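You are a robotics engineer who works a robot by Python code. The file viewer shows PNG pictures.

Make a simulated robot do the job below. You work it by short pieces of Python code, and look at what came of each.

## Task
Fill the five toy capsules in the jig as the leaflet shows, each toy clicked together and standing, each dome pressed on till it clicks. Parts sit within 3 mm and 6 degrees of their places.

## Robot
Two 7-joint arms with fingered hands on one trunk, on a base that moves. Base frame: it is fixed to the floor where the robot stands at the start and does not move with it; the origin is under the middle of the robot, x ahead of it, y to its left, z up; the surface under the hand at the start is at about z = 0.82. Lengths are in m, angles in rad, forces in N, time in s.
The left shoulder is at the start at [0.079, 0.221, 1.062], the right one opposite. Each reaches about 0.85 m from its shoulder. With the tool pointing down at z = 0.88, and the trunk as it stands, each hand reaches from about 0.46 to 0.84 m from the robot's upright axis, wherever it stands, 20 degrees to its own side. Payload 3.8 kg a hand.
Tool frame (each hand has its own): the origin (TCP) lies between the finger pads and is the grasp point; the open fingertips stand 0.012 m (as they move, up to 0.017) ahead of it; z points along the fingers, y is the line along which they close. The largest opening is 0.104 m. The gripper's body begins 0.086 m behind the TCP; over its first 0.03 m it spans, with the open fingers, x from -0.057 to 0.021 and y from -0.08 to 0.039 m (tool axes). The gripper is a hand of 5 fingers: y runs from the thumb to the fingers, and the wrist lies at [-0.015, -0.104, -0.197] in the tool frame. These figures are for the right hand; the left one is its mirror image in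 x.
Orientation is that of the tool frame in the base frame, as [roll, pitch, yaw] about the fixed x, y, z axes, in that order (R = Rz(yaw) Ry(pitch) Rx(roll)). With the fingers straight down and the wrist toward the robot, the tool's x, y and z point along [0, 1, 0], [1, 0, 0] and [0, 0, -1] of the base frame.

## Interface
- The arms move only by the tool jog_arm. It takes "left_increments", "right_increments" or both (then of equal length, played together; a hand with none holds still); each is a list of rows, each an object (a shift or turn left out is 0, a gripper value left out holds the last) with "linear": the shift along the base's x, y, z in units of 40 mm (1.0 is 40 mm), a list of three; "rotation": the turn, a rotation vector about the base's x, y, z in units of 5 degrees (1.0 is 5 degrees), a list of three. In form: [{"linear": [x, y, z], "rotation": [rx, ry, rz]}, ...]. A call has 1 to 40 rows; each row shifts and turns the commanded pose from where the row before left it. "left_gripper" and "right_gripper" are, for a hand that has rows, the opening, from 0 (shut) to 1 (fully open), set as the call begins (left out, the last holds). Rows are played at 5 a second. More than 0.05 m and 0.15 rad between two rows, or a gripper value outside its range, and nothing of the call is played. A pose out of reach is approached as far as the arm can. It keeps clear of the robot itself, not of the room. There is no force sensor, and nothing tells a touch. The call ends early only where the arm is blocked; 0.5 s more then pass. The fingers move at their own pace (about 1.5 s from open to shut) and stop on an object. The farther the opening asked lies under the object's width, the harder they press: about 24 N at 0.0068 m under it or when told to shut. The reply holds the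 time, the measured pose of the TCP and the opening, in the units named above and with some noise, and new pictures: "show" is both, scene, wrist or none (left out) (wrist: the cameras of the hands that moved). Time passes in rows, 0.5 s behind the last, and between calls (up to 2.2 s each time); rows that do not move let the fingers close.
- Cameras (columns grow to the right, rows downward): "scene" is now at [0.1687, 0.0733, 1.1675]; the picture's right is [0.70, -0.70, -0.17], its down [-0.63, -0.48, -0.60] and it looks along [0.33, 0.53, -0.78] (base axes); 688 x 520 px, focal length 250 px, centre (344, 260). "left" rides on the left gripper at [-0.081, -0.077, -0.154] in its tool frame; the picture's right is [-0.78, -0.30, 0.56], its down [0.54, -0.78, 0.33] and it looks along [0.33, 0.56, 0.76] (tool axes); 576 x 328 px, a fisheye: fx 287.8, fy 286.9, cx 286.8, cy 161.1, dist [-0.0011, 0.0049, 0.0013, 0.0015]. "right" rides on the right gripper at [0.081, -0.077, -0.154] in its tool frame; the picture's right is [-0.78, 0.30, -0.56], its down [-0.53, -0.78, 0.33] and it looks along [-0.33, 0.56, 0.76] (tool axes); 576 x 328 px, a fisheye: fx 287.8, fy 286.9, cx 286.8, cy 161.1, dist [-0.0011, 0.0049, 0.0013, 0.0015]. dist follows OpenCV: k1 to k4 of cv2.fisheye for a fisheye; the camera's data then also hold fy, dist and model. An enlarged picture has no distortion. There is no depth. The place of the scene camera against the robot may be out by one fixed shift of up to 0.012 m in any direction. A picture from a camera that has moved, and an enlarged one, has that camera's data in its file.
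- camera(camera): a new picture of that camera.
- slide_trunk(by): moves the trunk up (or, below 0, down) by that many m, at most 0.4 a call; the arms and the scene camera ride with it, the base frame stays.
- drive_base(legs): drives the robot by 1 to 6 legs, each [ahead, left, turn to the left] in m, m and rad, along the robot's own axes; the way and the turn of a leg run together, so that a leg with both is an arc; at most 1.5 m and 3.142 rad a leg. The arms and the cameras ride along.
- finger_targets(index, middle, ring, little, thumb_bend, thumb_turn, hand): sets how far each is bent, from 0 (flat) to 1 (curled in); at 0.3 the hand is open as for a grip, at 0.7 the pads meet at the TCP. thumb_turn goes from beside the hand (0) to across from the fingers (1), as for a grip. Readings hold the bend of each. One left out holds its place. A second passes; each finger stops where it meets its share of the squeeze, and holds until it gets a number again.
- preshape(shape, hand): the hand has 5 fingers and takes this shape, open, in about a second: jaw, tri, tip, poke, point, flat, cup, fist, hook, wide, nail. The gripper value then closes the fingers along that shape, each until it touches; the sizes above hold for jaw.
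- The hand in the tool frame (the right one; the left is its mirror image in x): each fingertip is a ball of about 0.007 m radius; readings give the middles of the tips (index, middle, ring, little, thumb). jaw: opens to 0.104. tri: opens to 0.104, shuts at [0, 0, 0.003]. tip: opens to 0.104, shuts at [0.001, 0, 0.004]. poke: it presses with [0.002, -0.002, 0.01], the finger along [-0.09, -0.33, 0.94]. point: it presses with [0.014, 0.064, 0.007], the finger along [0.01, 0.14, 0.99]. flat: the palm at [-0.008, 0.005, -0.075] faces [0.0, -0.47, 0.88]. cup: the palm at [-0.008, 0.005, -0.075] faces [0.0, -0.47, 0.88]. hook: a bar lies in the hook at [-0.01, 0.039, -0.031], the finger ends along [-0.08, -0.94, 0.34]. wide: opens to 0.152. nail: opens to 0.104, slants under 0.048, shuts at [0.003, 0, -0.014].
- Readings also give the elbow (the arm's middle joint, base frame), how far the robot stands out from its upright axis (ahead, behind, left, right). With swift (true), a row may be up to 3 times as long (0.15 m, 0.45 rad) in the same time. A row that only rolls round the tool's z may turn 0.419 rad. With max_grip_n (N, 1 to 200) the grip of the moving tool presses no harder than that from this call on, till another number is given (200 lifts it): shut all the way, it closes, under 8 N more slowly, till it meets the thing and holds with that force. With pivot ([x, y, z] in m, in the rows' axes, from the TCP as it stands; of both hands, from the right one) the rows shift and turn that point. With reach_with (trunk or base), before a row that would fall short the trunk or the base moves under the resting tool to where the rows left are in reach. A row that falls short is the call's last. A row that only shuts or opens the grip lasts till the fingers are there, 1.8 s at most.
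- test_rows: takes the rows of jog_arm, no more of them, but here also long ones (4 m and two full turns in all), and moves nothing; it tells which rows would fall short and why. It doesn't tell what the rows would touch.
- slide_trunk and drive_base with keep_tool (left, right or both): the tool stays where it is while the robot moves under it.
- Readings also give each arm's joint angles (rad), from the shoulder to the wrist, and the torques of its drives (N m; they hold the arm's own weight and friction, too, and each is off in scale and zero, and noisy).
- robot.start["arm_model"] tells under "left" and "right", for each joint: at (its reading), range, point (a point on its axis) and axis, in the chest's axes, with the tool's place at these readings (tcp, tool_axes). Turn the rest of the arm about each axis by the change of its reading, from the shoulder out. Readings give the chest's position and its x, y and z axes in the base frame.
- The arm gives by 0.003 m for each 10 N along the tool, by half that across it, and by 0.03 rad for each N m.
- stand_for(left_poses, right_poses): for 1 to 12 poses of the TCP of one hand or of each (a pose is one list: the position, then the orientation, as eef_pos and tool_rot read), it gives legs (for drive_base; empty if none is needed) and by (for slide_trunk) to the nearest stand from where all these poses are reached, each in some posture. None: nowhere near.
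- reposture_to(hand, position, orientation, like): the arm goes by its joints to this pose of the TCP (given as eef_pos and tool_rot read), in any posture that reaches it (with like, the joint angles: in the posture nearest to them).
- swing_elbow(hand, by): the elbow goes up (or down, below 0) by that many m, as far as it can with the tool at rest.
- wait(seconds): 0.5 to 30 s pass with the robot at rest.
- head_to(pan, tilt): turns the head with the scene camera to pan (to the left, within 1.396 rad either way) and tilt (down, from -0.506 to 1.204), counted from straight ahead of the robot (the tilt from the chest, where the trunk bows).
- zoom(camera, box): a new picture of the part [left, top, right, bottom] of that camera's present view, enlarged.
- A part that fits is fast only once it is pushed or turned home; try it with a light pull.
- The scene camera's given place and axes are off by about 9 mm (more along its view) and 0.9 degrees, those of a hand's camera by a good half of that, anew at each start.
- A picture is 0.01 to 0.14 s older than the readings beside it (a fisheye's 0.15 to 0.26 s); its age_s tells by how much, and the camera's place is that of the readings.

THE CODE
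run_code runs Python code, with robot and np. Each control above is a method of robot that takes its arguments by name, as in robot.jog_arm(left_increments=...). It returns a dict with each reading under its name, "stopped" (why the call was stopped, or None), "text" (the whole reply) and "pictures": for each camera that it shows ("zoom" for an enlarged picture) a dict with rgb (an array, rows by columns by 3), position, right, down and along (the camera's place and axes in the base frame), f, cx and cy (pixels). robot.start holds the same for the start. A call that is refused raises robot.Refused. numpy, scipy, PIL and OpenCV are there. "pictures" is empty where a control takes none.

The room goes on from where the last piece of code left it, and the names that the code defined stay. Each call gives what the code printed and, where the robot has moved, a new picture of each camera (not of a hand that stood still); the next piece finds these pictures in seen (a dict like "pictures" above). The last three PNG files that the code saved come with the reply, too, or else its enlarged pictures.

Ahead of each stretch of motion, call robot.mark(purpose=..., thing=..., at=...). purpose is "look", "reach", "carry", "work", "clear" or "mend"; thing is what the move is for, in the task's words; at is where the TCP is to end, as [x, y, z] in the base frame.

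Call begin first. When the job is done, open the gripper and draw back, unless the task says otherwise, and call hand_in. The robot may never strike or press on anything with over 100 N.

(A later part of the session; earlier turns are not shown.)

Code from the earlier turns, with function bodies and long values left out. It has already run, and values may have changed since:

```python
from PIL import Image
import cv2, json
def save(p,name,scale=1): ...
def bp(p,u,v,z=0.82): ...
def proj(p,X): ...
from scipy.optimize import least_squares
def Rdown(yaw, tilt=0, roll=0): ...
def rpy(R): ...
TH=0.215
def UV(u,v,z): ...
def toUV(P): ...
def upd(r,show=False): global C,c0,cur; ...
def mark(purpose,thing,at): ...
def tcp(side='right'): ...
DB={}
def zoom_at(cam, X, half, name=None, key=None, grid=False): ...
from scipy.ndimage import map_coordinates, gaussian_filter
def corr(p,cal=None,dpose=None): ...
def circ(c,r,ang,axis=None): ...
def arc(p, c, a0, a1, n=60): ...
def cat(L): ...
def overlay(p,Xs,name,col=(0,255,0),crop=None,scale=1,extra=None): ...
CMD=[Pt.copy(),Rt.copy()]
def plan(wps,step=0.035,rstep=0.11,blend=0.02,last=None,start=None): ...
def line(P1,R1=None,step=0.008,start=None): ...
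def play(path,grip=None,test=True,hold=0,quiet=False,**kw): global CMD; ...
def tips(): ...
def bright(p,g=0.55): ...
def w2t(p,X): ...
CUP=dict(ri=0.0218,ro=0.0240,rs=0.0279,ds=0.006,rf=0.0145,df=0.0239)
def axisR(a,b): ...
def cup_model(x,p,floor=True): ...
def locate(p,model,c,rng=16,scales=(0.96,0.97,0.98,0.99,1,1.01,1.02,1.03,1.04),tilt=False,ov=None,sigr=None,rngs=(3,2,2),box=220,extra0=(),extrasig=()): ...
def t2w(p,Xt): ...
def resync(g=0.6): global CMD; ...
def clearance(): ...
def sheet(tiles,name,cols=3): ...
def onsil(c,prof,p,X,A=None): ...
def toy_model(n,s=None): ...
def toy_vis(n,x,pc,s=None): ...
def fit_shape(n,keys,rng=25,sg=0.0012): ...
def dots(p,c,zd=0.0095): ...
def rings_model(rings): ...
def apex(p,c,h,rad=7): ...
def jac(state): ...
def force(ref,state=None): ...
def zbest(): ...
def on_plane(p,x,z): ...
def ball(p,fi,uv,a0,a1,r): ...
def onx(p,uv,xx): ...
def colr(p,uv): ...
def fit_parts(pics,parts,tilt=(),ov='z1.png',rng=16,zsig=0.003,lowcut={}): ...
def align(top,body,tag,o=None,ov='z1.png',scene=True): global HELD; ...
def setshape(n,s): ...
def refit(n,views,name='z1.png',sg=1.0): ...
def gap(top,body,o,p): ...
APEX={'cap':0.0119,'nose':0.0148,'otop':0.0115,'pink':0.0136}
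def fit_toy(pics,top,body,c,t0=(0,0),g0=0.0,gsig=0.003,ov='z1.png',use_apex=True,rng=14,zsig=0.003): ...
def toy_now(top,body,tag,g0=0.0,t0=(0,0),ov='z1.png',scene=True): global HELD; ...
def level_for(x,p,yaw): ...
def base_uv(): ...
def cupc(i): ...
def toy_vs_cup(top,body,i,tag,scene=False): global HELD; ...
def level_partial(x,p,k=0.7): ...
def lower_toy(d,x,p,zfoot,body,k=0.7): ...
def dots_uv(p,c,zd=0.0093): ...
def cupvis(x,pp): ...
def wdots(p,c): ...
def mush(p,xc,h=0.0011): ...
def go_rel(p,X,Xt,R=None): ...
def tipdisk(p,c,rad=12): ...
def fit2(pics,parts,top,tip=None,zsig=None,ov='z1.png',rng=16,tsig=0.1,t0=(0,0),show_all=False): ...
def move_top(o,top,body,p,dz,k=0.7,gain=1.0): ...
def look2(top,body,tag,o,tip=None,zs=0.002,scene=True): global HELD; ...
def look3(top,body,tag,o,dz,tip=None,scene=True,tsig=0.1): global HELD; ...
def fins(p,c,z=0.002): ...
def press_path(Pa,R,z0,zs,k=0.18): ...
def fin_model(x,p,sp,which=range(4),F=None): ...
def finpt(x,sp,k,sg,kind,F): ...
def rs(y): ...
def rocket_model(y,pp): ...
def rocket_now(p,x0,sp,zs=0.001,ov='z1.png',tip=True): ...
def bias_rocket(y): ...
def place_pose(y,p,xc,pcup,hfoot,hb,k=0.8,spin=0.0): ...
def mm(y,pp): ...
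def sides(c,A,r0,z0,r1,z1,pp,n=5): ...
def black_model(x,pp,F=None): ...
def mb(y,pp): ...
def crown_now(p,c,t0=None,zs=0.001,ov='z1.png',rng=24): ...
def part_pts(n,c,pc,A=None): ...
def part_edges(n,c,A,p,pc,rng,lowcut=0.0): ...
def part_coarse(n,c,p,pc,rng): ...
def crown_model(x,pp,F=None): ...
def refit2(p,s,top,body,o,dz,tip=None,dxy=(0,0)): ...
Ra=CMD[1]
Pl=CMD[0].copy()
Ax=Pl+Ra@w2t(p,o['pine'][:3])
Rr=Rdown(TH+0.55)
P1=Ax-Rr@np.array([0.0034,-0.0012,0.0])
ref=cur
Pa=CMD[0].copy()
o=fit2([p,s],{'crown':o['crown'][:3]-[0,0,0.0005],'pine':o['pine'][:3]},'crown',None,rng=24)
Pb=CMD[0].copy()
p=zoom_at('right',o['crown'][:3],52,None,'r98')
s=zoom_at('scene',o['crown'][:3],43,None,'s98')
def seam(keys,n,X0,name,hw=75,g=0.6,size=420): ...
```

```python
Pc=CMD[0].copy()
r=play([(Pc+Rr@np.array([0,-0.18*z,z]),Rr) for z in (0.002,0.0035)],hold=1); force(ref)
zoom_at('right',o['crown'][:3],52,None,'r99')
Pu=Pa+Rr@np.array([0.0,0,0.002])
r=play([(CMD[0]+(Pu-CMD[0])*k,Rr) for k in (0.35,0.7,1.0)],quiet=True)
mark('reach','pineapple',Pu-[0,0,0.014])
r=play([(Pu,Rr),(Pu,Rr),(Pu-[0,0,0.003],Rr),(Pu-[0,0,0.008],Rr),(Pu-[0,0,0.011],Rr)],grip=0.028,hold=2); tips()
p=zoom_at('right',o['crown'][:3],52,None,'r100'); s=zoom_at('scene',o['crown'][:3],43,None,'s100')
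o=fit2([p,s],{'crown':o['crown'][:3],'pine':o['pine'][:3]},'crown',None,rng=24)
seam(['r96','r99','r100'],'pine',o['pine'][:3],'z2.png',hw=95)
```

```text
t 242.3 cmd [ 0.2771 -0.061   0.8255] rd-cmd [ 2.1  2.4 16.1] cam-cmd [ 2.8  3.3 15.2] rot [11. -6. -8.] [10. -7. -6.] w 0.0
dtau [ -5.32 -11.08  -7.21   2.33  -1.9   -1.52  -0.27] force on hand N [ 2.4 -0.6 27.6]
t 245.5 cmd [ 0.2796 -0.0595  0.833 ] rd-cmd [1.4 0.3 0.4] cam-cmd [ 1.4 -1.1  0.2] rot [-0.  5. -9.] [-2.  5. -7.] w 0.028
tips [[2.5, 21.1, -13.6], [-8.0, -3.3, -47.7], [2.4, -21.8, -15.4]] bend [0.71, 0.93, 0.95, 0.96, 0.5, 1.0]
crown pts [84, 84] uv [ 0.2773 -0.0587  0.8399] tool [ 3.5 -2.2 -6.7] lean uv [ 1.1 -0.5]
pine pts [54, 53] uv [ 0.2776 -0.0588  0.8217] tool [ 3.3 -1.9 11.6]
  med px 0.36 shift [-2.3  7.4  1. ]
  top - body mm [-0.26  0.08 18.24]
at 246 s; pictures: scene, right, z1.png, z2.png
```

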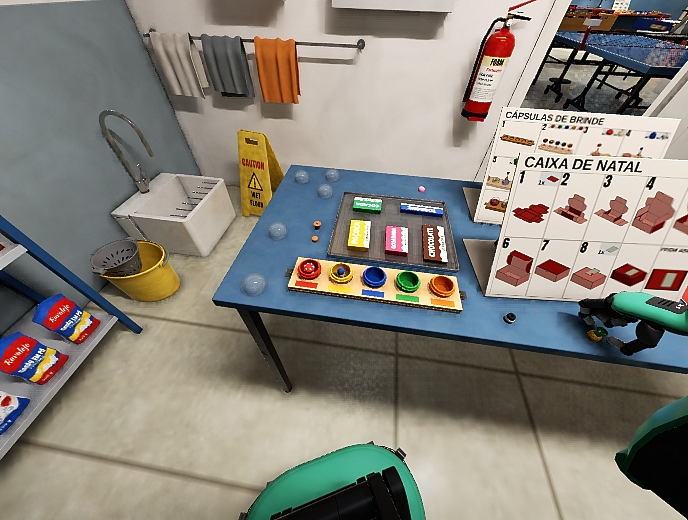

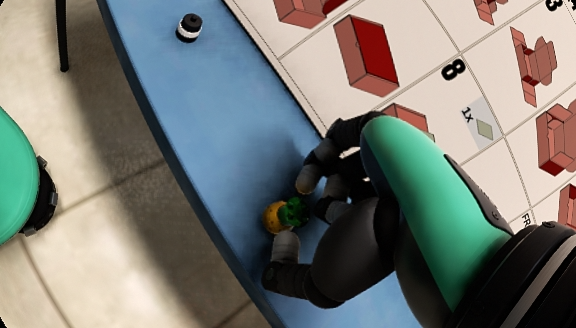

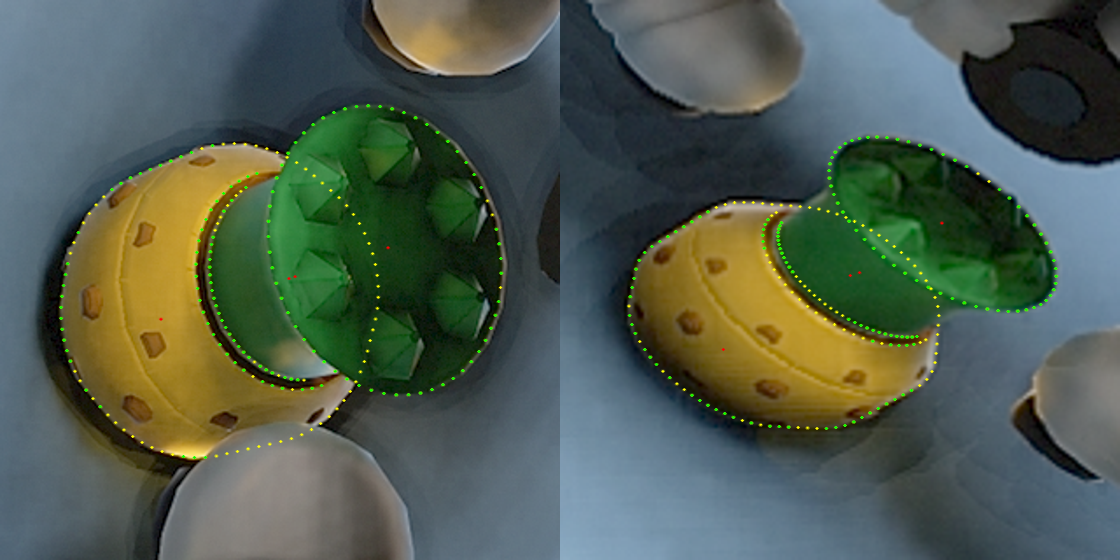

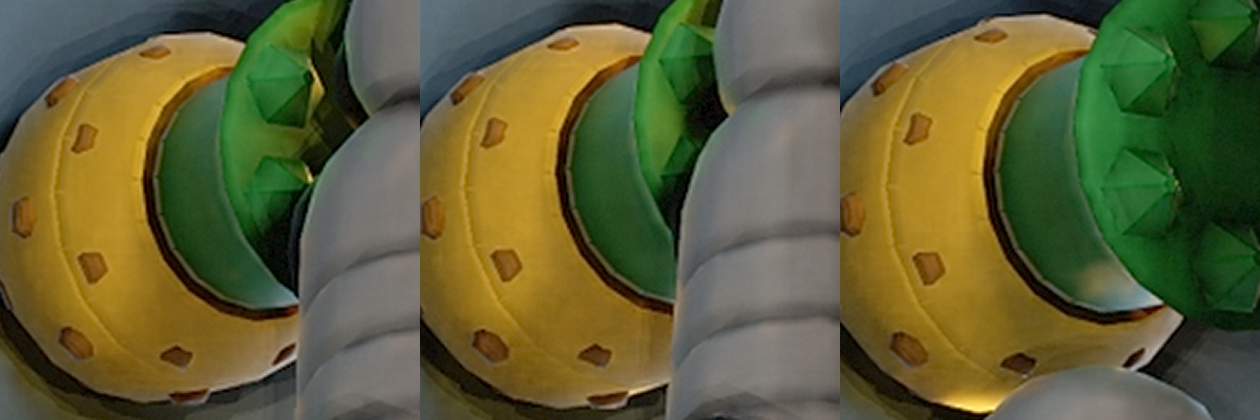

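```python
P1=go_rel(p,o['crown'][:3],[0.0030,-0.0016,-0.0092])
r=play([(CMD[0]+(P1-CMD[0])*0.7,Rr),(P1,Rr)],quiet=True)
r=play([],grip=0.0,hold=5,max_grip_n=5); tips()
mark('carry','pineapple',cupc(2)+[0,0,-0.008])
r=play(line(CMD[0]+[0,0,0.021],step=0.007),hold=2); tips()
HELD=np.array([0.003,-0.002,-0.010])
p=zoom_at('right',tcp()[0]+[0,0,0.005],52,None,'r101'); s=zoom_at('scene',tcp()[0],43,None,'s101')
c=t2w(p,HELD)
o=fit2([p,s],{'crown':c,'pine':c-[0,0,0.0182]},'crown',None,rng=24)
save(bright(s,0.7),'z2.png')
```

```text
t 248.4 cmd [ 0.2788 -0.0594  0.8305] rd-cmd [1.4 0.9 2.1] cam-cmd [ 1.7 -0.5  1.6] rot [-0.  5. -9.] [-1.  3. -5.] w 0.0116
tips [[4.1, 12.3, -14.3], [-8.8, -2.7, -56.5], [3.5, -13.8, -14.9]] bend [0.74, 0.99, 1.0, 1.0, 0.5, 1.0]
t 249.5 cmd [ 0.2788 -0.0594  0.8515] rd-cmd [1.3 1.  2. ] cam-cmd [ 1.3 -1.6  2.7] rot [-2.  5. -6.] [-3.  3. -7.] w 0.0116
tips [[4.1, 12.3, -14.3], [-8.8, -2.7, -56.5], [3.5, -13.8, -14.9]] bend [0.74, 1.0, 1.0, 1.0, 0.5, 1.0]
crown pts [45, 59] uv [ 0.2735 -0.0576  0.8672] tool [  6.4  -3.9 -13.1] lean uv [ 3.5 -0. ]
pine pts [50, 74] uv [ 0.2774 -0.0584  0.8438] tool [ 3.6 -1.  10.3]
  med px 0.45 shift [  9.4 -10.3 -17. ]
  top - body mm [-3.87  0.85 23.45]
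at 250 s; pictures: scene, right, z1.png, z2.png
```

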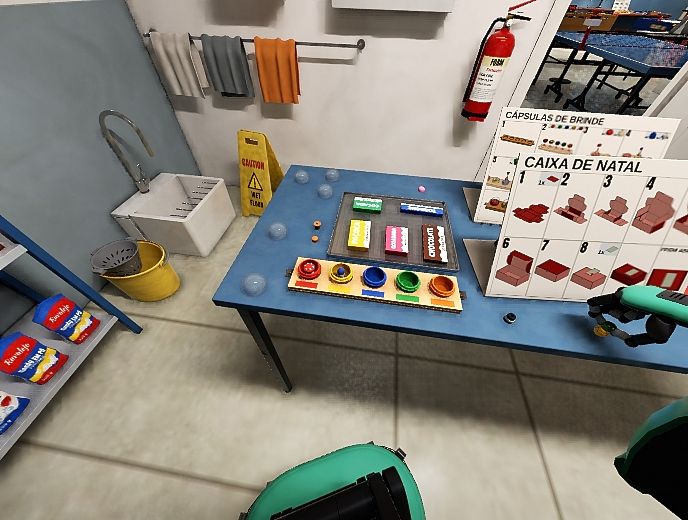

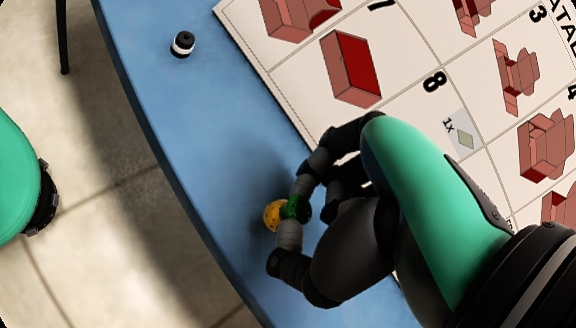

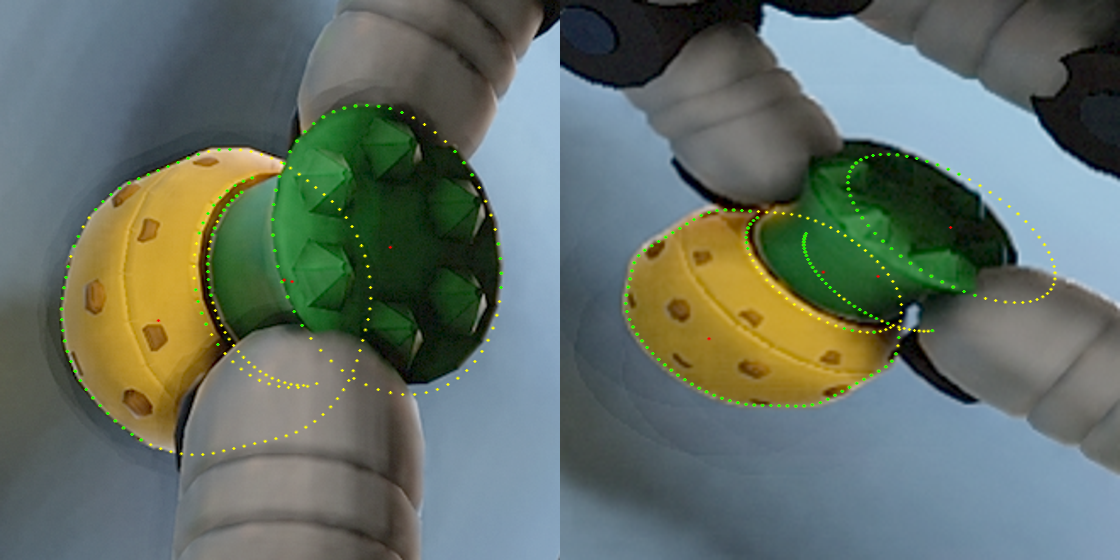

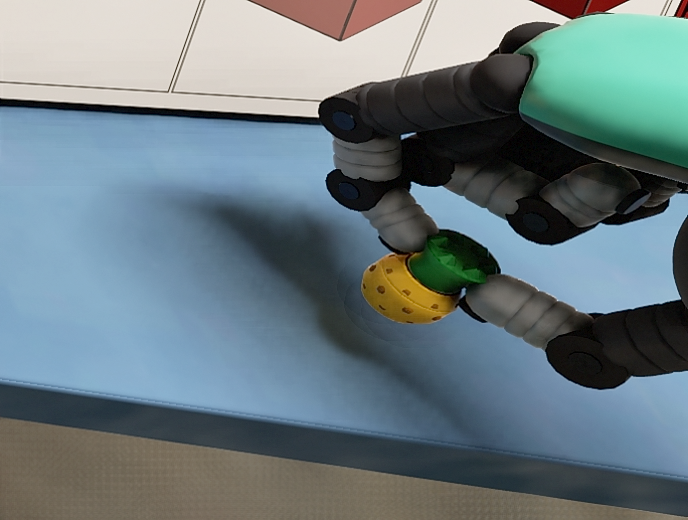

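```python
def rigid(pics,top,body,c,hb,t0=(0,0),by=None,tip=None,zs=0.002,ov='z1.png',rng=20):
    pcs=[corr(p) for p in pics]; by=by or top; A0=axisR(*t0); off=A0[:,2]*hb*(by==body)
    cs=[part_coarse(by,np.array(c)-off,p,pc,rng if p['cam']=='right' else 14)[0]+off for p,pc in zip(pics,pcs)]
    x=np.r_[cs[0],t0,np.ravel([q-cs[0] for q in cs[1:]])]; x0=x.copy()
    def pose(x,n,j):
        A=axisR(*x[3:5]); return x[:3]+(x[2+3*j:5+3*j] if j else 0)-(A[:,2]*hb if n==body else 0),A
    for it,r_ in enumerate((6,4,3,3,2,2)):
        obs={(n,j):part_edges(n,*pose(x,n,j),pics[j],pcs[j],r_ if j==0 else min(r_,4)) for n in (top,body) for j in range(len(pics))}
        ap=tip(pics[0],x[:3]+axisR(*x[3:5])[:,2]*APEX[top]) if tip else None
        def res(x,pr=True):
            o=[]
            for (n,j),(X,m,nn) in obs.items():
                cc,A=pose(x,n,j)
                if len(X): o.append(((proj(pcs[j],X@A.T+cc)-m)*nn).sum(1))
            if pr:
                o.append(np.r_[[(x[2]-c[2])/zs]*4,(x[3:5]-t0)/0.1,(x[5:]-x0[5:])/0.004])
                if ap is not None: o+=[proj(pcs[0],x[:3]+axisR(*x[3:5])[:,2]*APEX[top])[0]-ap]*6
            return np.concatenate(o)
        x=least_squares(res,x,loss='cauchy' if it>1 else 'soft_l1',f_scale=0.8,x_scale=1e-3).x
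    print(top,'uv',toUV(x[:3]),'tool',(w2t(pics[0],x[:3])*1e3).round(1) if pics[0]['cam']=='right' else '','lean uv',np.degrees(toUV(axisR(*x[3:5])[:,2])[:2]).round(1),'pts',[len(v[0]) for v in obs.values()],'med',np.median(np.abs(res(x,False))).round(2))
    if ov:
        tl=[]
        for j,(p,pc) in enumerate(zip(pics,pcs)):
            W=np.vstack([obs[n,j][0]@pose(x,n,j)[1].T+pose(x,n,j)[0] for n in (top,body)]); Wa=np.vstack([part_pts(n,pose(x,n,j)[0],pc,pose(x,n,j)[1])[0]@pose(x,n,j)[1].T+pose(x,n,j)[0] for n in (top,body)])
            uv=proj(pc,Wa); mid=(uv.max(0)+uv.min(0))/2; b=int(np.ptp(uv,axis=0).max()*0.65)+5
            tl.append(cv2.resize(overlay(bright(p,0.55),Wa,None,col=(255,255,0),crop=(int(mid[0]-b),int(mid[1]-b),int(mid[0]-b)+2*b,int(mid[1]-b)+2*b),scale=560/(2*b),extra=[(W,(0,255,0))]),(560,560)))
        sheet(tl,ov,len(tl))
    return x[:5]
def crown_spin(p,x):
    pc=corr(p); g=np.log(p['rgb'].astype(float).sum(2)+20); gm=np.hypot(*np.gradient(gaussian_filter(g,0.8))); A=axisR(*x[3:5]); a=np.radians(np.arange(0,360,2.0)); prof=0
    for r in np.linspace(0.0048,0.0068,6):
        uv=proj(pc,circ(x[:3]+A[:,2]*0.0114,r,a+TH,A)[0]); prof=prof+np.minimum(map_coordinates(gm,[uv[:,1]-.5,uv[:,0]-.5],order=1),0.03)
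    z=(prof*np.exp(6j*a)).sum()/prof.sum(); print('crown spin',np.degrees(np.angle(z)/6).round(1),'strength',abs(z).round(2)); return np.angle(z)/6
x0_=rigid([DB['r100'],DB['s100']],'crown','pine',UV(0.2773,-0.0587,0.8395),0.0182,by='pine',ov=None); crown_spin(DB['r100'],x0_)
x1_=rigid([DB['r100']],'crown','pine',UV(0.2773,-0.0587,0.8395),0.0182,by='pine',ov=None)
x=rigid([p],'crown','pine',c,0.0182,by='pine',ov=None)
x=rigid([p,s],'crown','pine',c,0.0182,by='pine'); sp=crown_spin(p,x)
A=axisR(*x[3:5]); overlay(bright(p,0.5),circ(x[:3]+A[:,2]*0.0128,0.0058,TH+sp+np.arange(6)*np.pi/3,A)[0],'z2.png',col=(255,0,0),crop=(230,190,430,390),scale=3)
```

```text
crown uv [ 0.278  -0.0589  0.8392] tool [ 3.  -1.7 -5.9] lean uv [ 0.3 -0.3] pts [88, 85, 57, 54] med 0.34
crown spin 21.4 strength 0.01
crown uv [ 0.2779 -0.0589  0.8392] tool [ 3.  -1.7 -6. ] lean uv [ 0.4 -0.2] pts [88, 58] med 0.32
crown uv [ 0.2769 -0.0582  0.8634] tool [ 4.1 -1.4 -9.3] lean uv [1.3 0.3] pts [62, 50] med 0.41
crown uv [ 0.2769 -0.0582  0.8634] tool [ 4.1 -1.4 -9.3] lean uv [1.3 0.3] pts [62, 47, 50, 8] med 0.49
crown spin 18.3 strength 0.01
at 250 s; pictures: z1.png, z2.png
```

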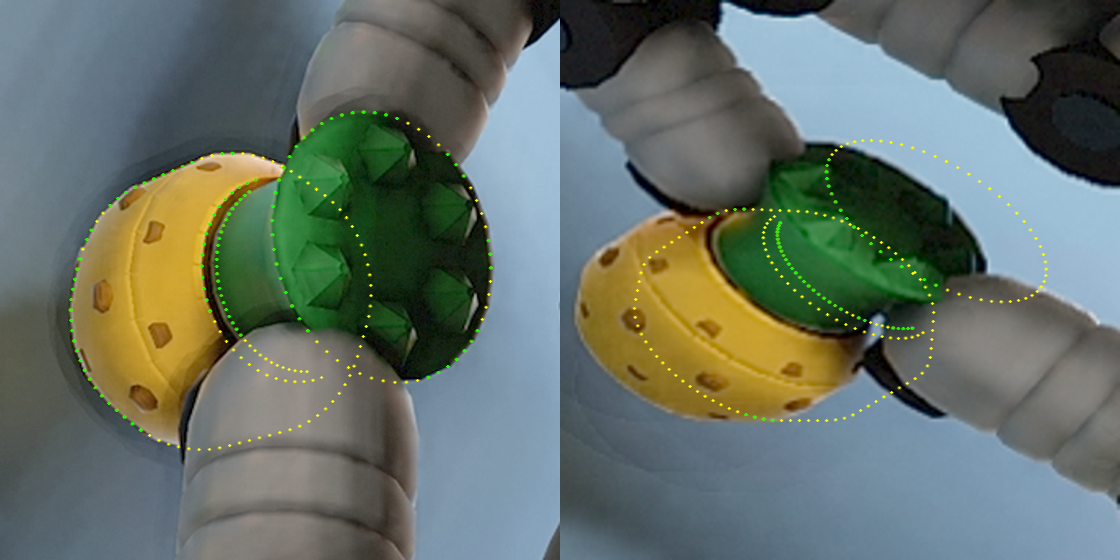

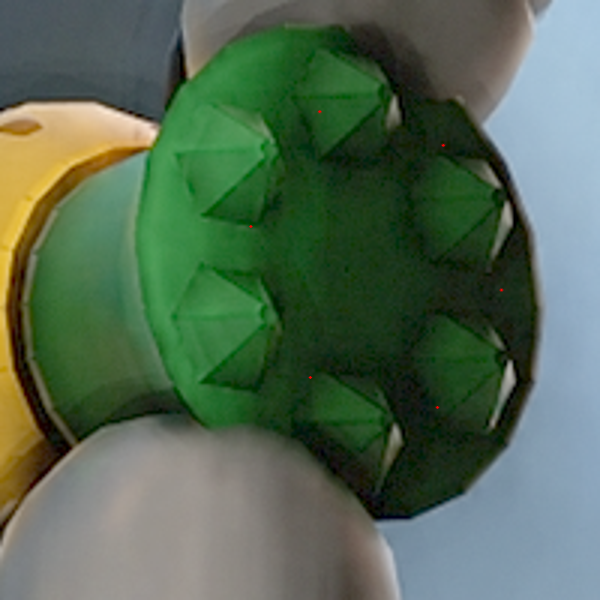

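```python
pc=corr(p); Q=np.array([toUV(bp(pc,230+u/3,190+v/3,x[2]+0.0135))[:2] for u,v in [(266,152),(385,100),(500,203),(505,365),(385,420),(268,318)]]); Q-=Q.mean(0)
sp=np.angle(np.exp(6j*np.arctan2(Q[:,1],Q[:,0])).mean())/6; print('spin',np.degrees(sp),np.linalg.norm(Q,axis=1)*1e3)
HELD=w2t(p,x[:3])
turn=(np.radians(30)-sp+np.pi/6)%(np.pi/3)-np.pi/6
yaws=[0.55+turn+k*np.pi/3 for k in (-1,0)]; print(yaws)
yw=min(yaws,key=lambda a:abs(a+0.1)); R1=level_for(x,p,yw); print(yw,rpy(R1))
ft=HELD+w2t(p,x[:3]-axisR(*x[3:5])[:,2]*0.0182)-w2t(p,x[:3])
P1=cupc(2)+[0,0,0.008]-R1@ft
r=play(plan([(UV(0.280,-0.02,0.876),CMD[1]),(UV(0.285,0.20,0.884),R1),(UV(0.325,0.345,0.882),R1),(P1,R1)],step=0.035),hold=2); tips(); clearance()
resync(0.6)
pc_=zoom_at('right',cupc(2),62,None,'r102c'); xc=locate(pc_,lambda x,pp:cup_model(x,pp,False),cupc(2),rng=26,ov='z2.png',box=250)
p=zoom_at('right',tcp()[0]+[0,0,0.005],52,None,'r102')
x=rigid([p],'crown','pine',t2w(p,HELD),0.0182,by='pine')
```

```text
spin -9.20707817417205 [6.2647 6.023  6.0877 6.3237 5.958  6.0517]
[np.float64(-0.8601024981670861), np.float64(0.18709505302951157)]
0.18709505302951157 [3.1234 0.0073 1.9728]
t 253.2 cmd [0.3434 0.3862 0.8724] rd-cmd [0.4 1.4 2.4] cam-cmd [1.4 2.  3.4] rot [ 0.  1. -2.] [ 1.  0. -4.] w 0.0116
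tips [[4.1, 12.3, -14.3], [-8.8, -2.7, -56.5], [3.5, -13.8, -14.9]] bend [0.74, 1.0, 1.0, 1.0, 0.5, 1.0]
elbow [0.1937 0.033  1.1198] wrist [0.2398 0.3554 1.071 ] axis-to-leaflet [np.float64(0.244), np.float64(0.487)]
score 0.81 in 139/180 uv [0.3424 0.3906 0.8566] tool [ 3.  -2.3 19.2]
crown uv [0.3426 0.3918 0.885 ] tool [ 4.  -1.3 -9.2] lean uv [ 0.5 -0.2] pts [39, 58] med 0.39
at 253 s; pictures: scene, right, z2.png, z1.png
```

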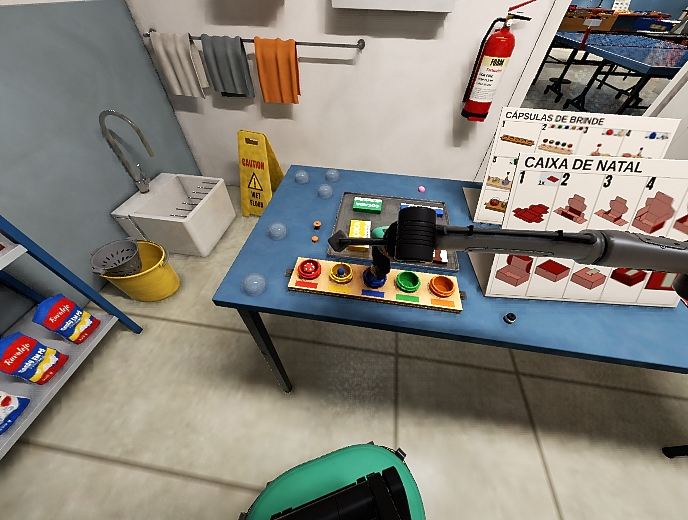

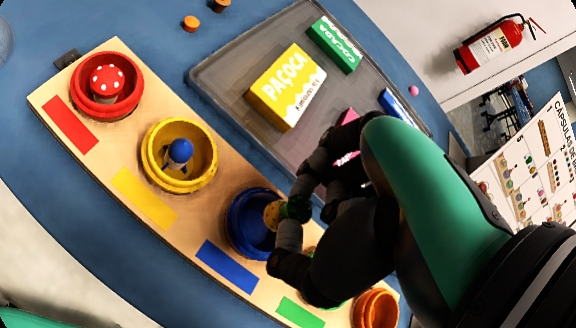

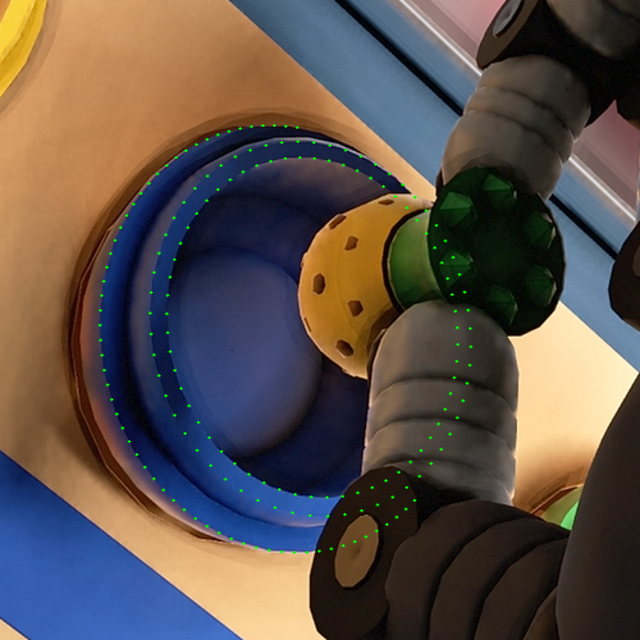

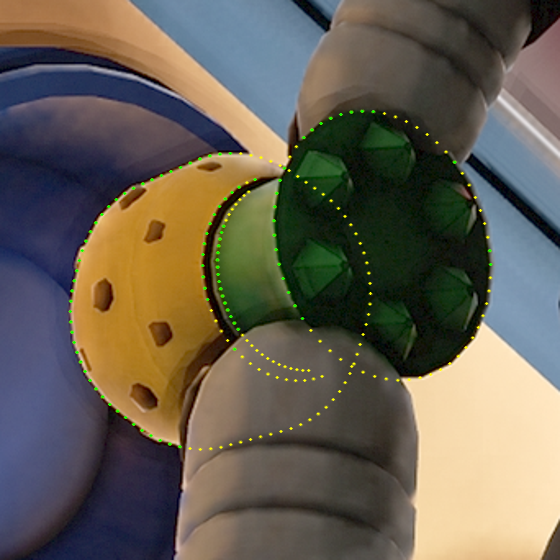

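```python
HELD=w2t(p,x[:3])
P1,R1=place_pose(x,p,xc,pc_,0.0072,0.0182,k=0.3)
ref=cur
r=play(plan([(np.r_[P1[:2],P1[2]+0.016],R1),(P1,R1)],step=0.011),hold=2); force(ref)
pc_=zoom_at('right',cupc(2),62,None,'r103c'); xc=locate(pc_,lambda x,pp:cup_model(x,pp,False),cupc(2),rng=26,ov='z2.png',box=250)
p=zoom_at('right',tcp()[0]+[0,0,0.005],52,None,'r103')
x=rigid([p],'crown','pine',t2w(p,HELD),0.0182,by='pine',zs=0.001)
P1,R1=place_pose(x,p,xc,pc_,0.0068,0.0182,k=0.0)
```

```text
foot - floor now [ 0.1  1.3 33.9]
t 254.6 cmd [0.3438 0.3859 0.8475] rd-cmd [-0.5  0.6  0.8] cam-cmd [0.4 0.1 0.7] rot [ 0.  4. -2.] [ 1.  6. -3.] w 0.0116
dtau [ 0.24  0.45 -0.01  0.18  0.11 -0.06 -0.06] force on hand N [ 0.9  0.8 -0.8]
score 0.87 in 146/180 uv [0.3421 0.3904 0.8554] tool [ 4.6 -1.3 -7.2]
crown uv [0.3422 0.3896 0.8572] tool [ 3.9 -1.3 -9.1] lean uv [ 0.9 -0.2] pts [47, 67] med 0.31
foot - floor now [-0.2 -0.7  7.2]
at 255 s; pictures: scene, right, z2.png, z1.png
```

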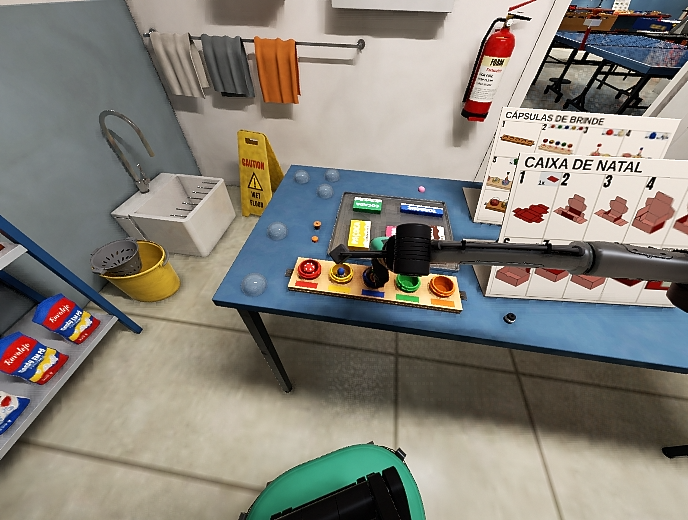

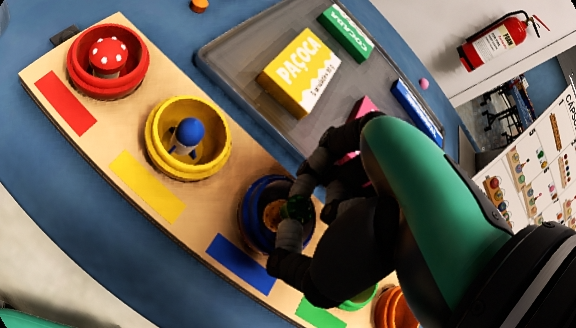

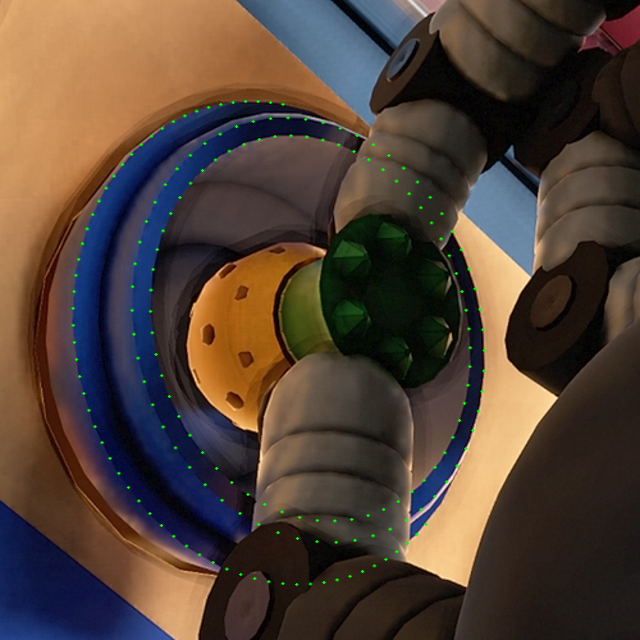

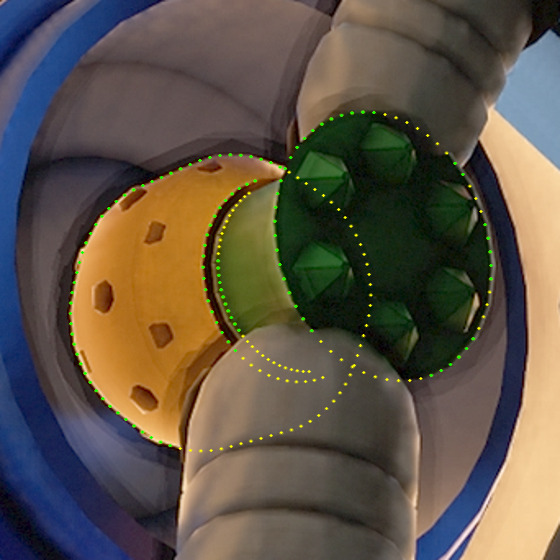

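```python
mark('clear','pineapple',CMD[0]+[0,0,0.035])
r=play([],grip=0.0245,hold=2,max_grip_n=200); force(ref); tips()
pc_=zoom_at('right',cupc(2),62,None,'r104c'); xc=locate(pc_,lambda x,pp:cup_model(x,pp,False),cupc(2),rng=26,ov='z2.png',box=250)
x=rigid([pc_],'crown','pine',xc[:3]+[0,0,-CUP['df']+0.0182],0.0182,by='crown',zs=0.0003,rng=30); print((toUV(x[:3]-xc[:3])*1e3).round(2))
```

```text
t 256.3 cmd [0.3438 0.3859 0.8475] rd-cmd [-0.8 -0.4  1.6] cam-cmd [-0.5 -0.1  0.5] rot [ 1.  3. -2.] [ 0.  2. -3.] w 0.0256
dtau [ 0.4   0.6  -0.02 -0.71 -0.05 -0.04 -0.05] force on hand N [-1.   0.3  1. ]
tips [[2.0, 18.8, -14.1], [-8.6, -2.7, -47.8], [1.4, -21.1, -15.1]] bend [0.72, 0.93, 0.96, 0.97, 0.5, 1.0]
score 0.87 in 93/180 uv [0.3432 0.3919 0.8563] tool [ 5.9  1.1 -8.3]
crown uv [0.3409 0.3927 0.8512] tool [ 7.2 -1.1 -3.3] lean uv [-1.2 -1.5] pts [54, 71] med 0.28
[-2.28  0.87 -5.05]
at 256 s; pictures: scene, right, z2.png, z1.png
```

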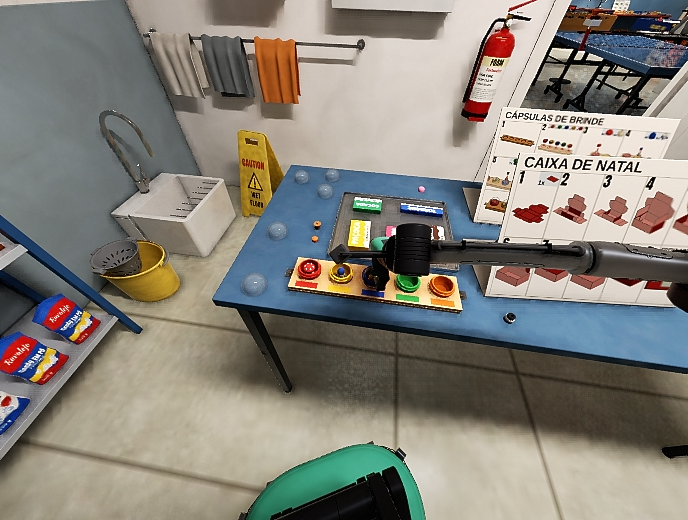

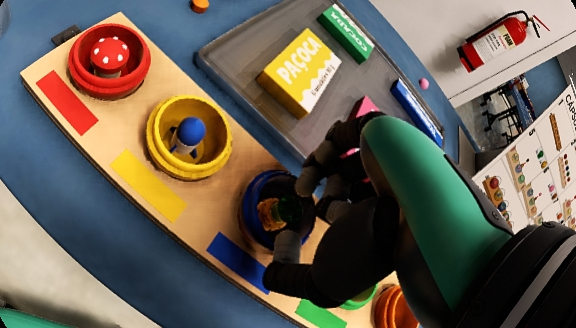

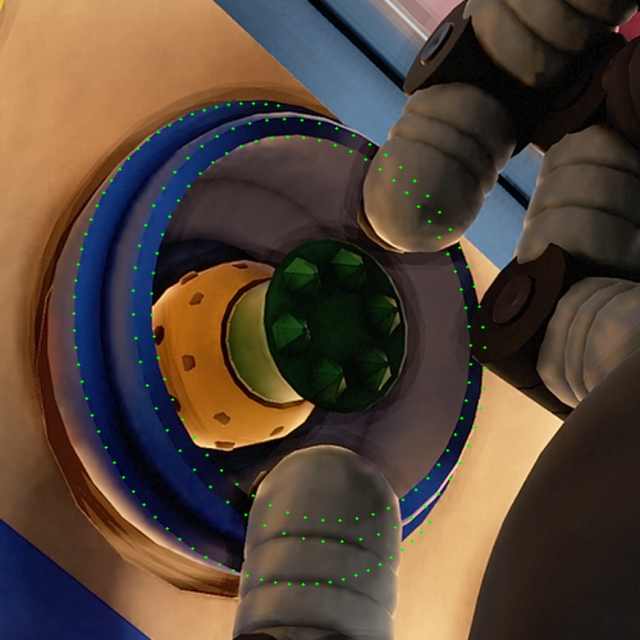

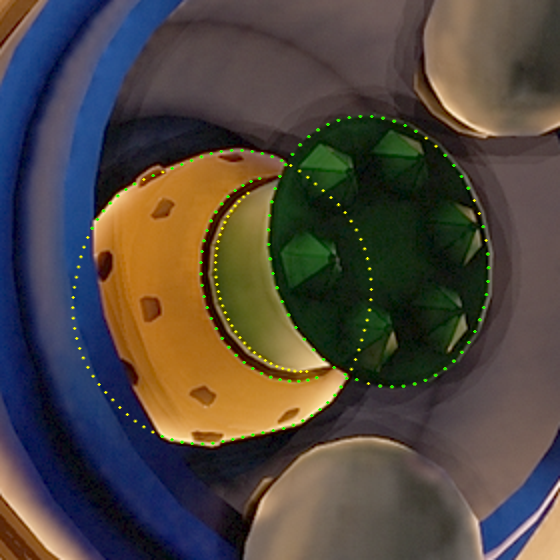

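```python
xc=locate(pc_,lambda x,pp:cup_model(x,pp,False),cupc(2),rng=26,tilt=True,rngs=(5,4,3,2,2))
r=play([(CMD[0]+[0,0,z],CMD[1]) for z in (0.003,0.008,0.012)],hold=2)
pc_=zoom_at('right',cupc(2),62,None,'r105c'); xc=locate(pc_,lambda x,pp:cup_model(x,pp,False),cupc(2),rng=26,tilt=True,rngs=(5,4,3,2,2),ov='z2.png',box=250)
x=rigid([pc_],'crown','pine',xc[:3]+axisR(*xc[3:5])[:,2]*(-CUP['df']+0.0182),0.0182,by='crown',zs=0.0003,rng=30); print((toUV(x[:3]-xc[:3])*1e3).round(2))
s=zoom_at('scene',cupc(2),43,None,'s105'); save(bright(s,0.8),'z3.png')
```

```text
score 0.87 in 151/180 uv [0.3434 0.3917 0.8558] tool [ 5.7  1.3 -7.8] tilt deg [ 1.6 -1.4]
t 257.5 cmd [0.3438 0.3859 0.8595] rd-cmd [-0.6 -0.6  1.7] cam-cmd [ 1.3 -1.2  1.4] rot [-0.  4. -3.] [ 1.  2. -4.] w 0.0239
score 0.91 in 156/180 uv [0.3436 0.3902 0.8553] tool [ 5.7 -0.6  5.5] tilt deg [ 0.2 -0.3]
crown uv [0.3423 0.3922 0.8511] tool [ 8.  -1.6  9.6] lean uv [ 0.4 -0.6] pts [59, 81] med 0.27
[-1.29  2.04 -4.17]
at 258 s; pictures: scene, right, z2.png, z1.png, z3.png
```

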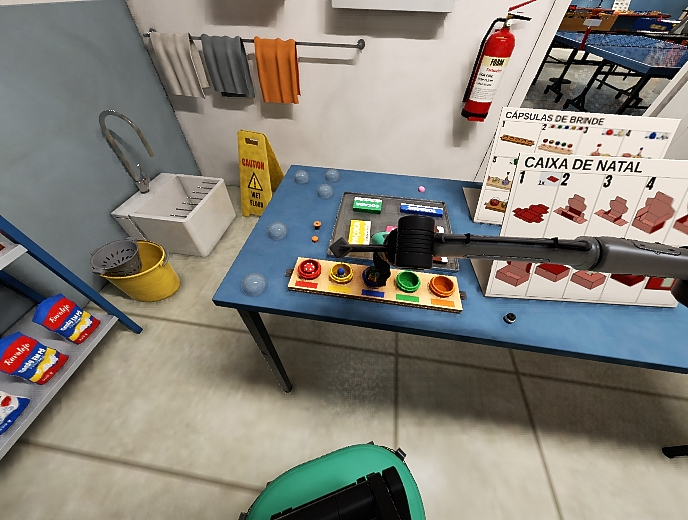

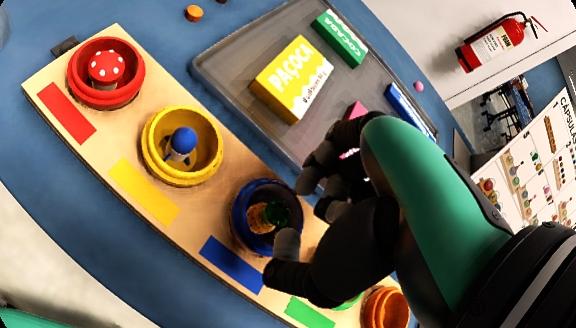

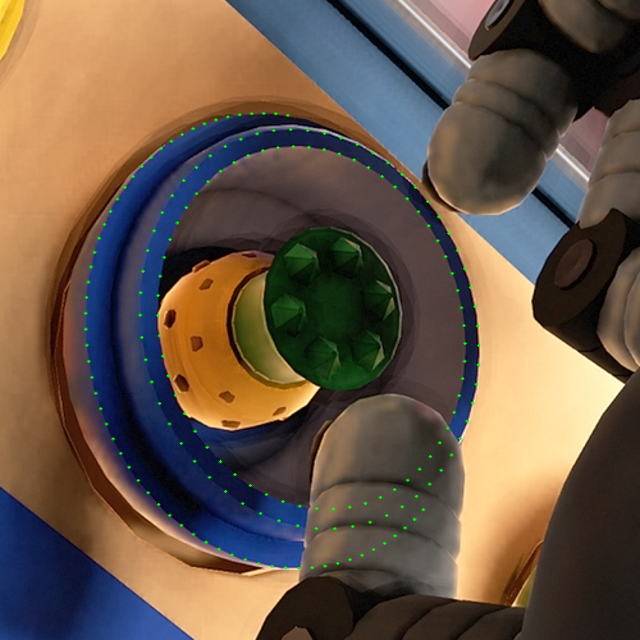

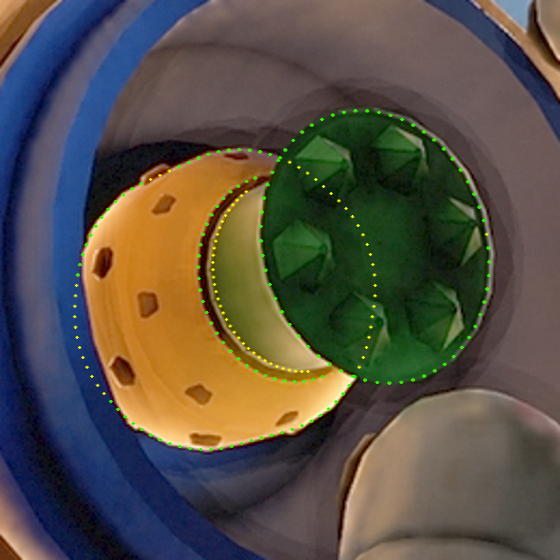

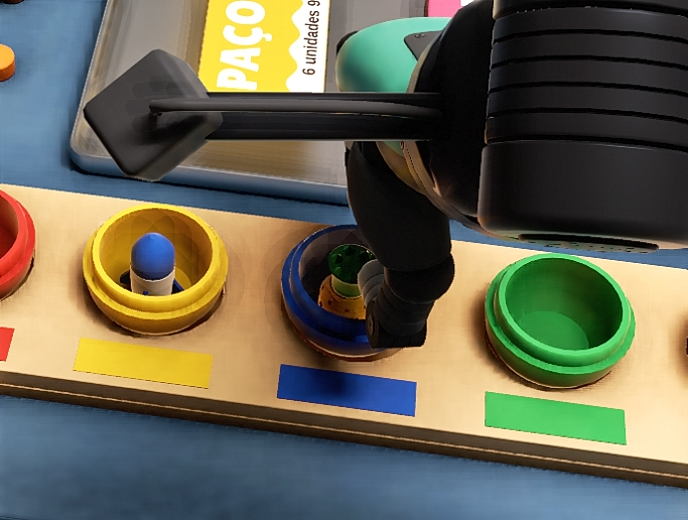

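```python
def cupL(x,pp,a0=-170,a1=20):
    c=np.array(x[:3]); return cat([circ(c,CUP['ri'],arc(pp,c,a0,a1,50)),circ(c,CUP['ro'],arc(pp,c,a0,a1,50)),circ(c-[0,0,CUP['ds']],CUP['rs'],arc(pp,c,max(a0,-115),min(a1,115),40))])
xs=locate(s,cupL,cupc(2),rng=24,scales=(1,),sigr=0.001); xs3=on_plane(s,xs,xc[2]); sc=corr(s)
sq=dict(s); sq.update({k:sc[k] for k in('right','down','along','fixed')}); sq['position']=sc['position']+(xc[:3]-xs3)
top=x[:3]+axisR(*x[3:5])[:,2]*0.0106; pc=corr(pc_); ray_=(top-pc['position']); ray_/=-ray_[2]
tl=[]
for dz in (0,-0.0012,-0.0024):
    T_=top-ray_*dz; print(dz,(toUV(T_-xc[:3])*1e3).round(1))
    Xs=np.vstack([circ(T_,0.00936,np.linspace(0,6.28,36))[0],cupL(xc,sq)[0]]); u,v=proj(sq,T_)[0]
    tl.append(overlay(bright(sq,0.5),Xs,None,col=(255,255,0),crop=(int(u)-70,int(v)-35,int(u)+30,int(v)+65),scale=4.4))
sheet(tl,'z1.png',3)
```

```text
score 0.97 in 134/140 uv [0.3423 0.3932 0.8551]
0 [-1.2  1.9  6.4]
-0.0012 [-0.5  1.5  5.2]
-0.0024 [0.2 1.  4. ]
at 258 s; pictures: z1.png
```

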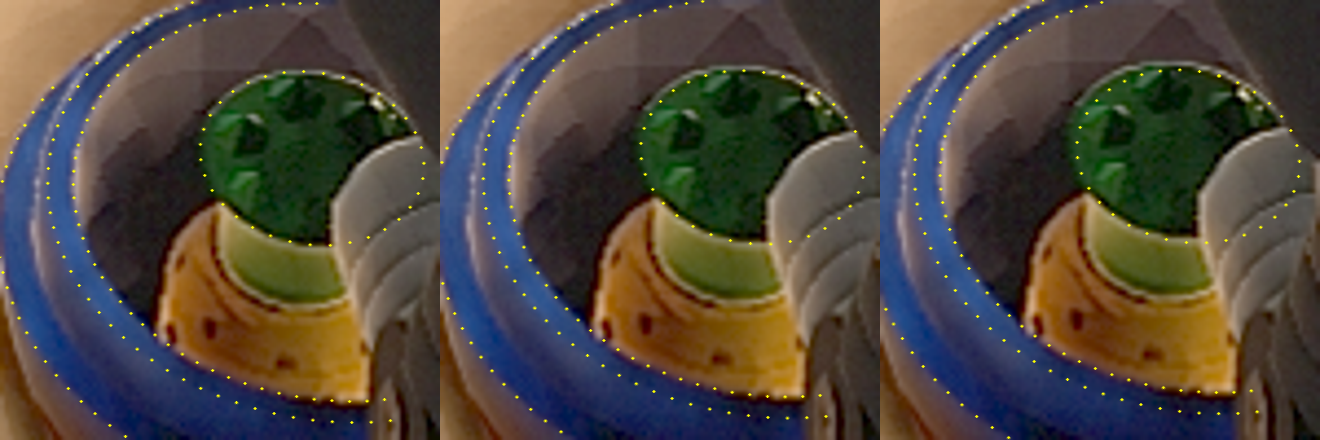

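```python
Tw=top-ray_*(-0.0007)
R1=Rdown(TH-1.13)
Tc=CMD[0]+CMD[1]@w2t(pc_,Tw); rimz=(CMD[0]+CMD[1]@w2t(pc_,xc[:3]))[2]
P1=np.r_[Tc[:2],rimz-0.0052]-R1@np.array([0.0016,-0.0040,0])
mark('mend','pineapple',P1)
r=play(plan([(P1+[0,0,0.004],R1)],rstep=0.145)+[(P1+[0,0,0.001],R1),(P1,R1)],hold=2); tips()
def pine_in_cup(tag,h=0.0056):
    p=zoom_at('right',cupc(2),62,None,'r'+tag); xc=locate(p,lambda x,pp:cup_model(x,pp,False),cupc(2),rng=26,tilt=True,rngs=(5,4,3,2,2),ov='z2.png',box=250)
    x=rigid([p],'crown','pine',xc[:3]+axisR(*xc[3:5])[:,2]*(h-0.0106),0.0182,by='crown',zs=0.0002,rng=30); T_=on_plane(p,x[:3]+axisR(*x[3:5])[:,2]*0.0106,xc[2]+h)
    print('crown top - cup',(toUV(T_-xc[:3])*1e3).round(2),'in tool',(w2t(p,T_)*1e3).round(1)); return p,xc,T_
p,xc,T_=pine_in_cup('106')
```

```text
t 260.7 cmd [0.3417 0.3888 0.8487] rd-cmd [0.6 1.  1.3] cam-cmd [-0.6 -1.  -0.5] rot [ 1. -4. -8.] [ 0. -3. -7.] w 0.024
tips [[1.1, 20.1, -14.1], [-8.4, -4.1, -47.7], [3.0, -20.1, -14.8]] bend [0.71, 0.93, 0.95, 0.96, 0.5, 1.0]
score 0.86 in 152/180 uv [0.3414 0.3914 0.8541] tool [ 1.8 -3.3 -5.9] tilt deg [0. 0.]
crown uv [0.3414 0.3921 0.8492] tool [ 2.1 -3.8 -1. ] lean uv [-0.4 -0.7] pts [51, 64] med 0.3
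crown top - cup [-0.07  0.44  5.6 ] in tool [  1.9  -3.7 -11.5]
at 261 s; pictures: scene, right, z2.png, z1.png
```

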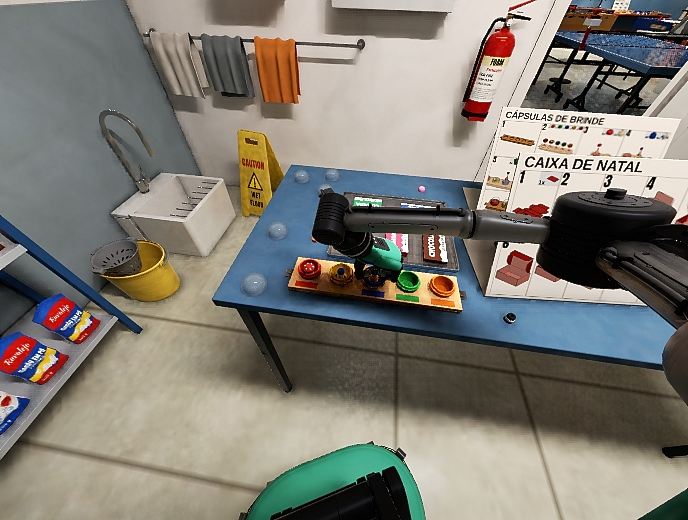

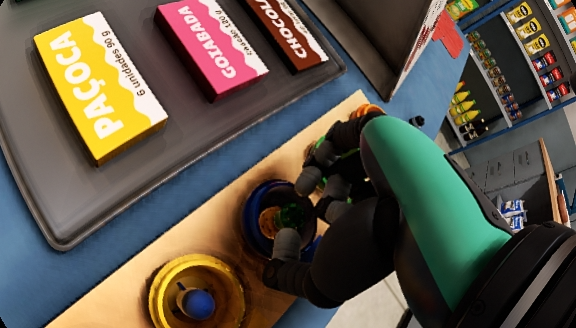

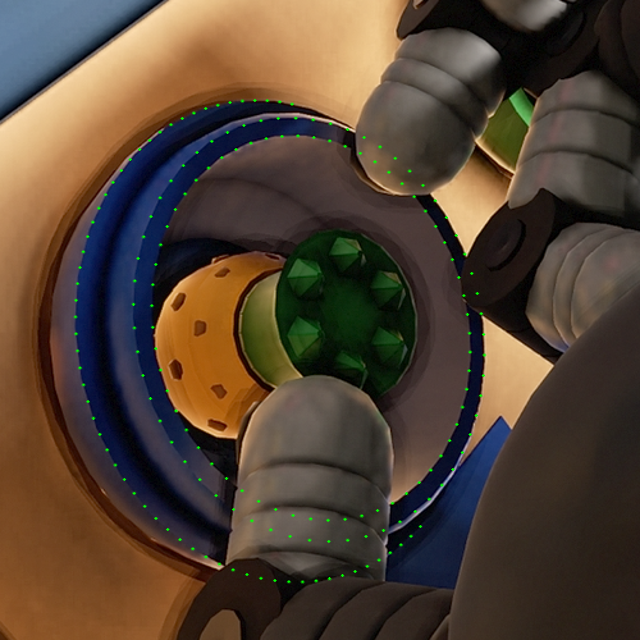

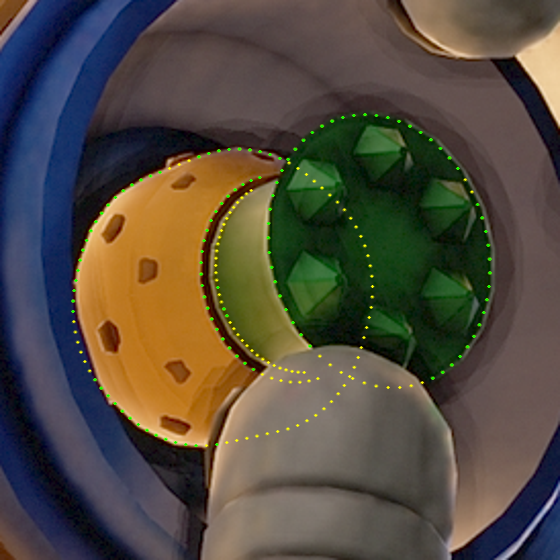

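```python
mark('clear','pineapple',CMD[0]+[0,0,0.03])
Pa=CMD[0].copy()
r=play([(Pa+R1@np.array(d)*1e-3,R1) for d in ([0,-1.2,-1.5],[0,-2,-7],[0,-2,-17],[0,-2,-26])],hold=2)
p,xc,T_=pine_in_cup('107',0.0052)
py=zoom_at('right',cupc(1),62,None,'r107y'); xy=locate(py,lambda x,pp:cup_model(x,pp,False),cupc(1),rng=26,ov='z3.png',box=250)
c=xy[:3]+[0,0,-CUP['df']+0.01483]; a=tipdisk(py,c+[0,0,0.0153],16); A_=bp(corr(py),*a,c[2]+0.0153); print('rocket apex - cup mm',(toUV(A_-xy[:3])*1e3).round(2))
```

```text
t 262.0 cmd [0.3409 0.3906 0.8747] rd-cmd [ 1.1 -1.2  1.8] cam-cmd [ 0.3 -0.2 -1. ] rot [ 1. -3. -6.] [ 2. -4. -7.] w 0.024
score 0.91 in 156/180 uv [0.3424 0.3916 0.8532] tool [ 1.5 -0.7 20.5] tilt deg [-0.  -0.1]
crown uv [0.3424 0.392  0.8479] tool [ 1.7 -1.1 25.8] lean uv [-0.5 -0.9] pts [53, 91] med 0.31
crown top - cup [-0.1   0.23  5.2 ] in tool [ 1.5 -0.9 15.3]
score 0.94 in 106/180 uv [0.3406 0.4674 0.855 ] tool [ 31.7 -70.3  18.7]
rocket apex - cup mm [-2.99  0.38  6.54]
at 262 s; pictures: scene, right, z2.png, z1.png, z3.png
```

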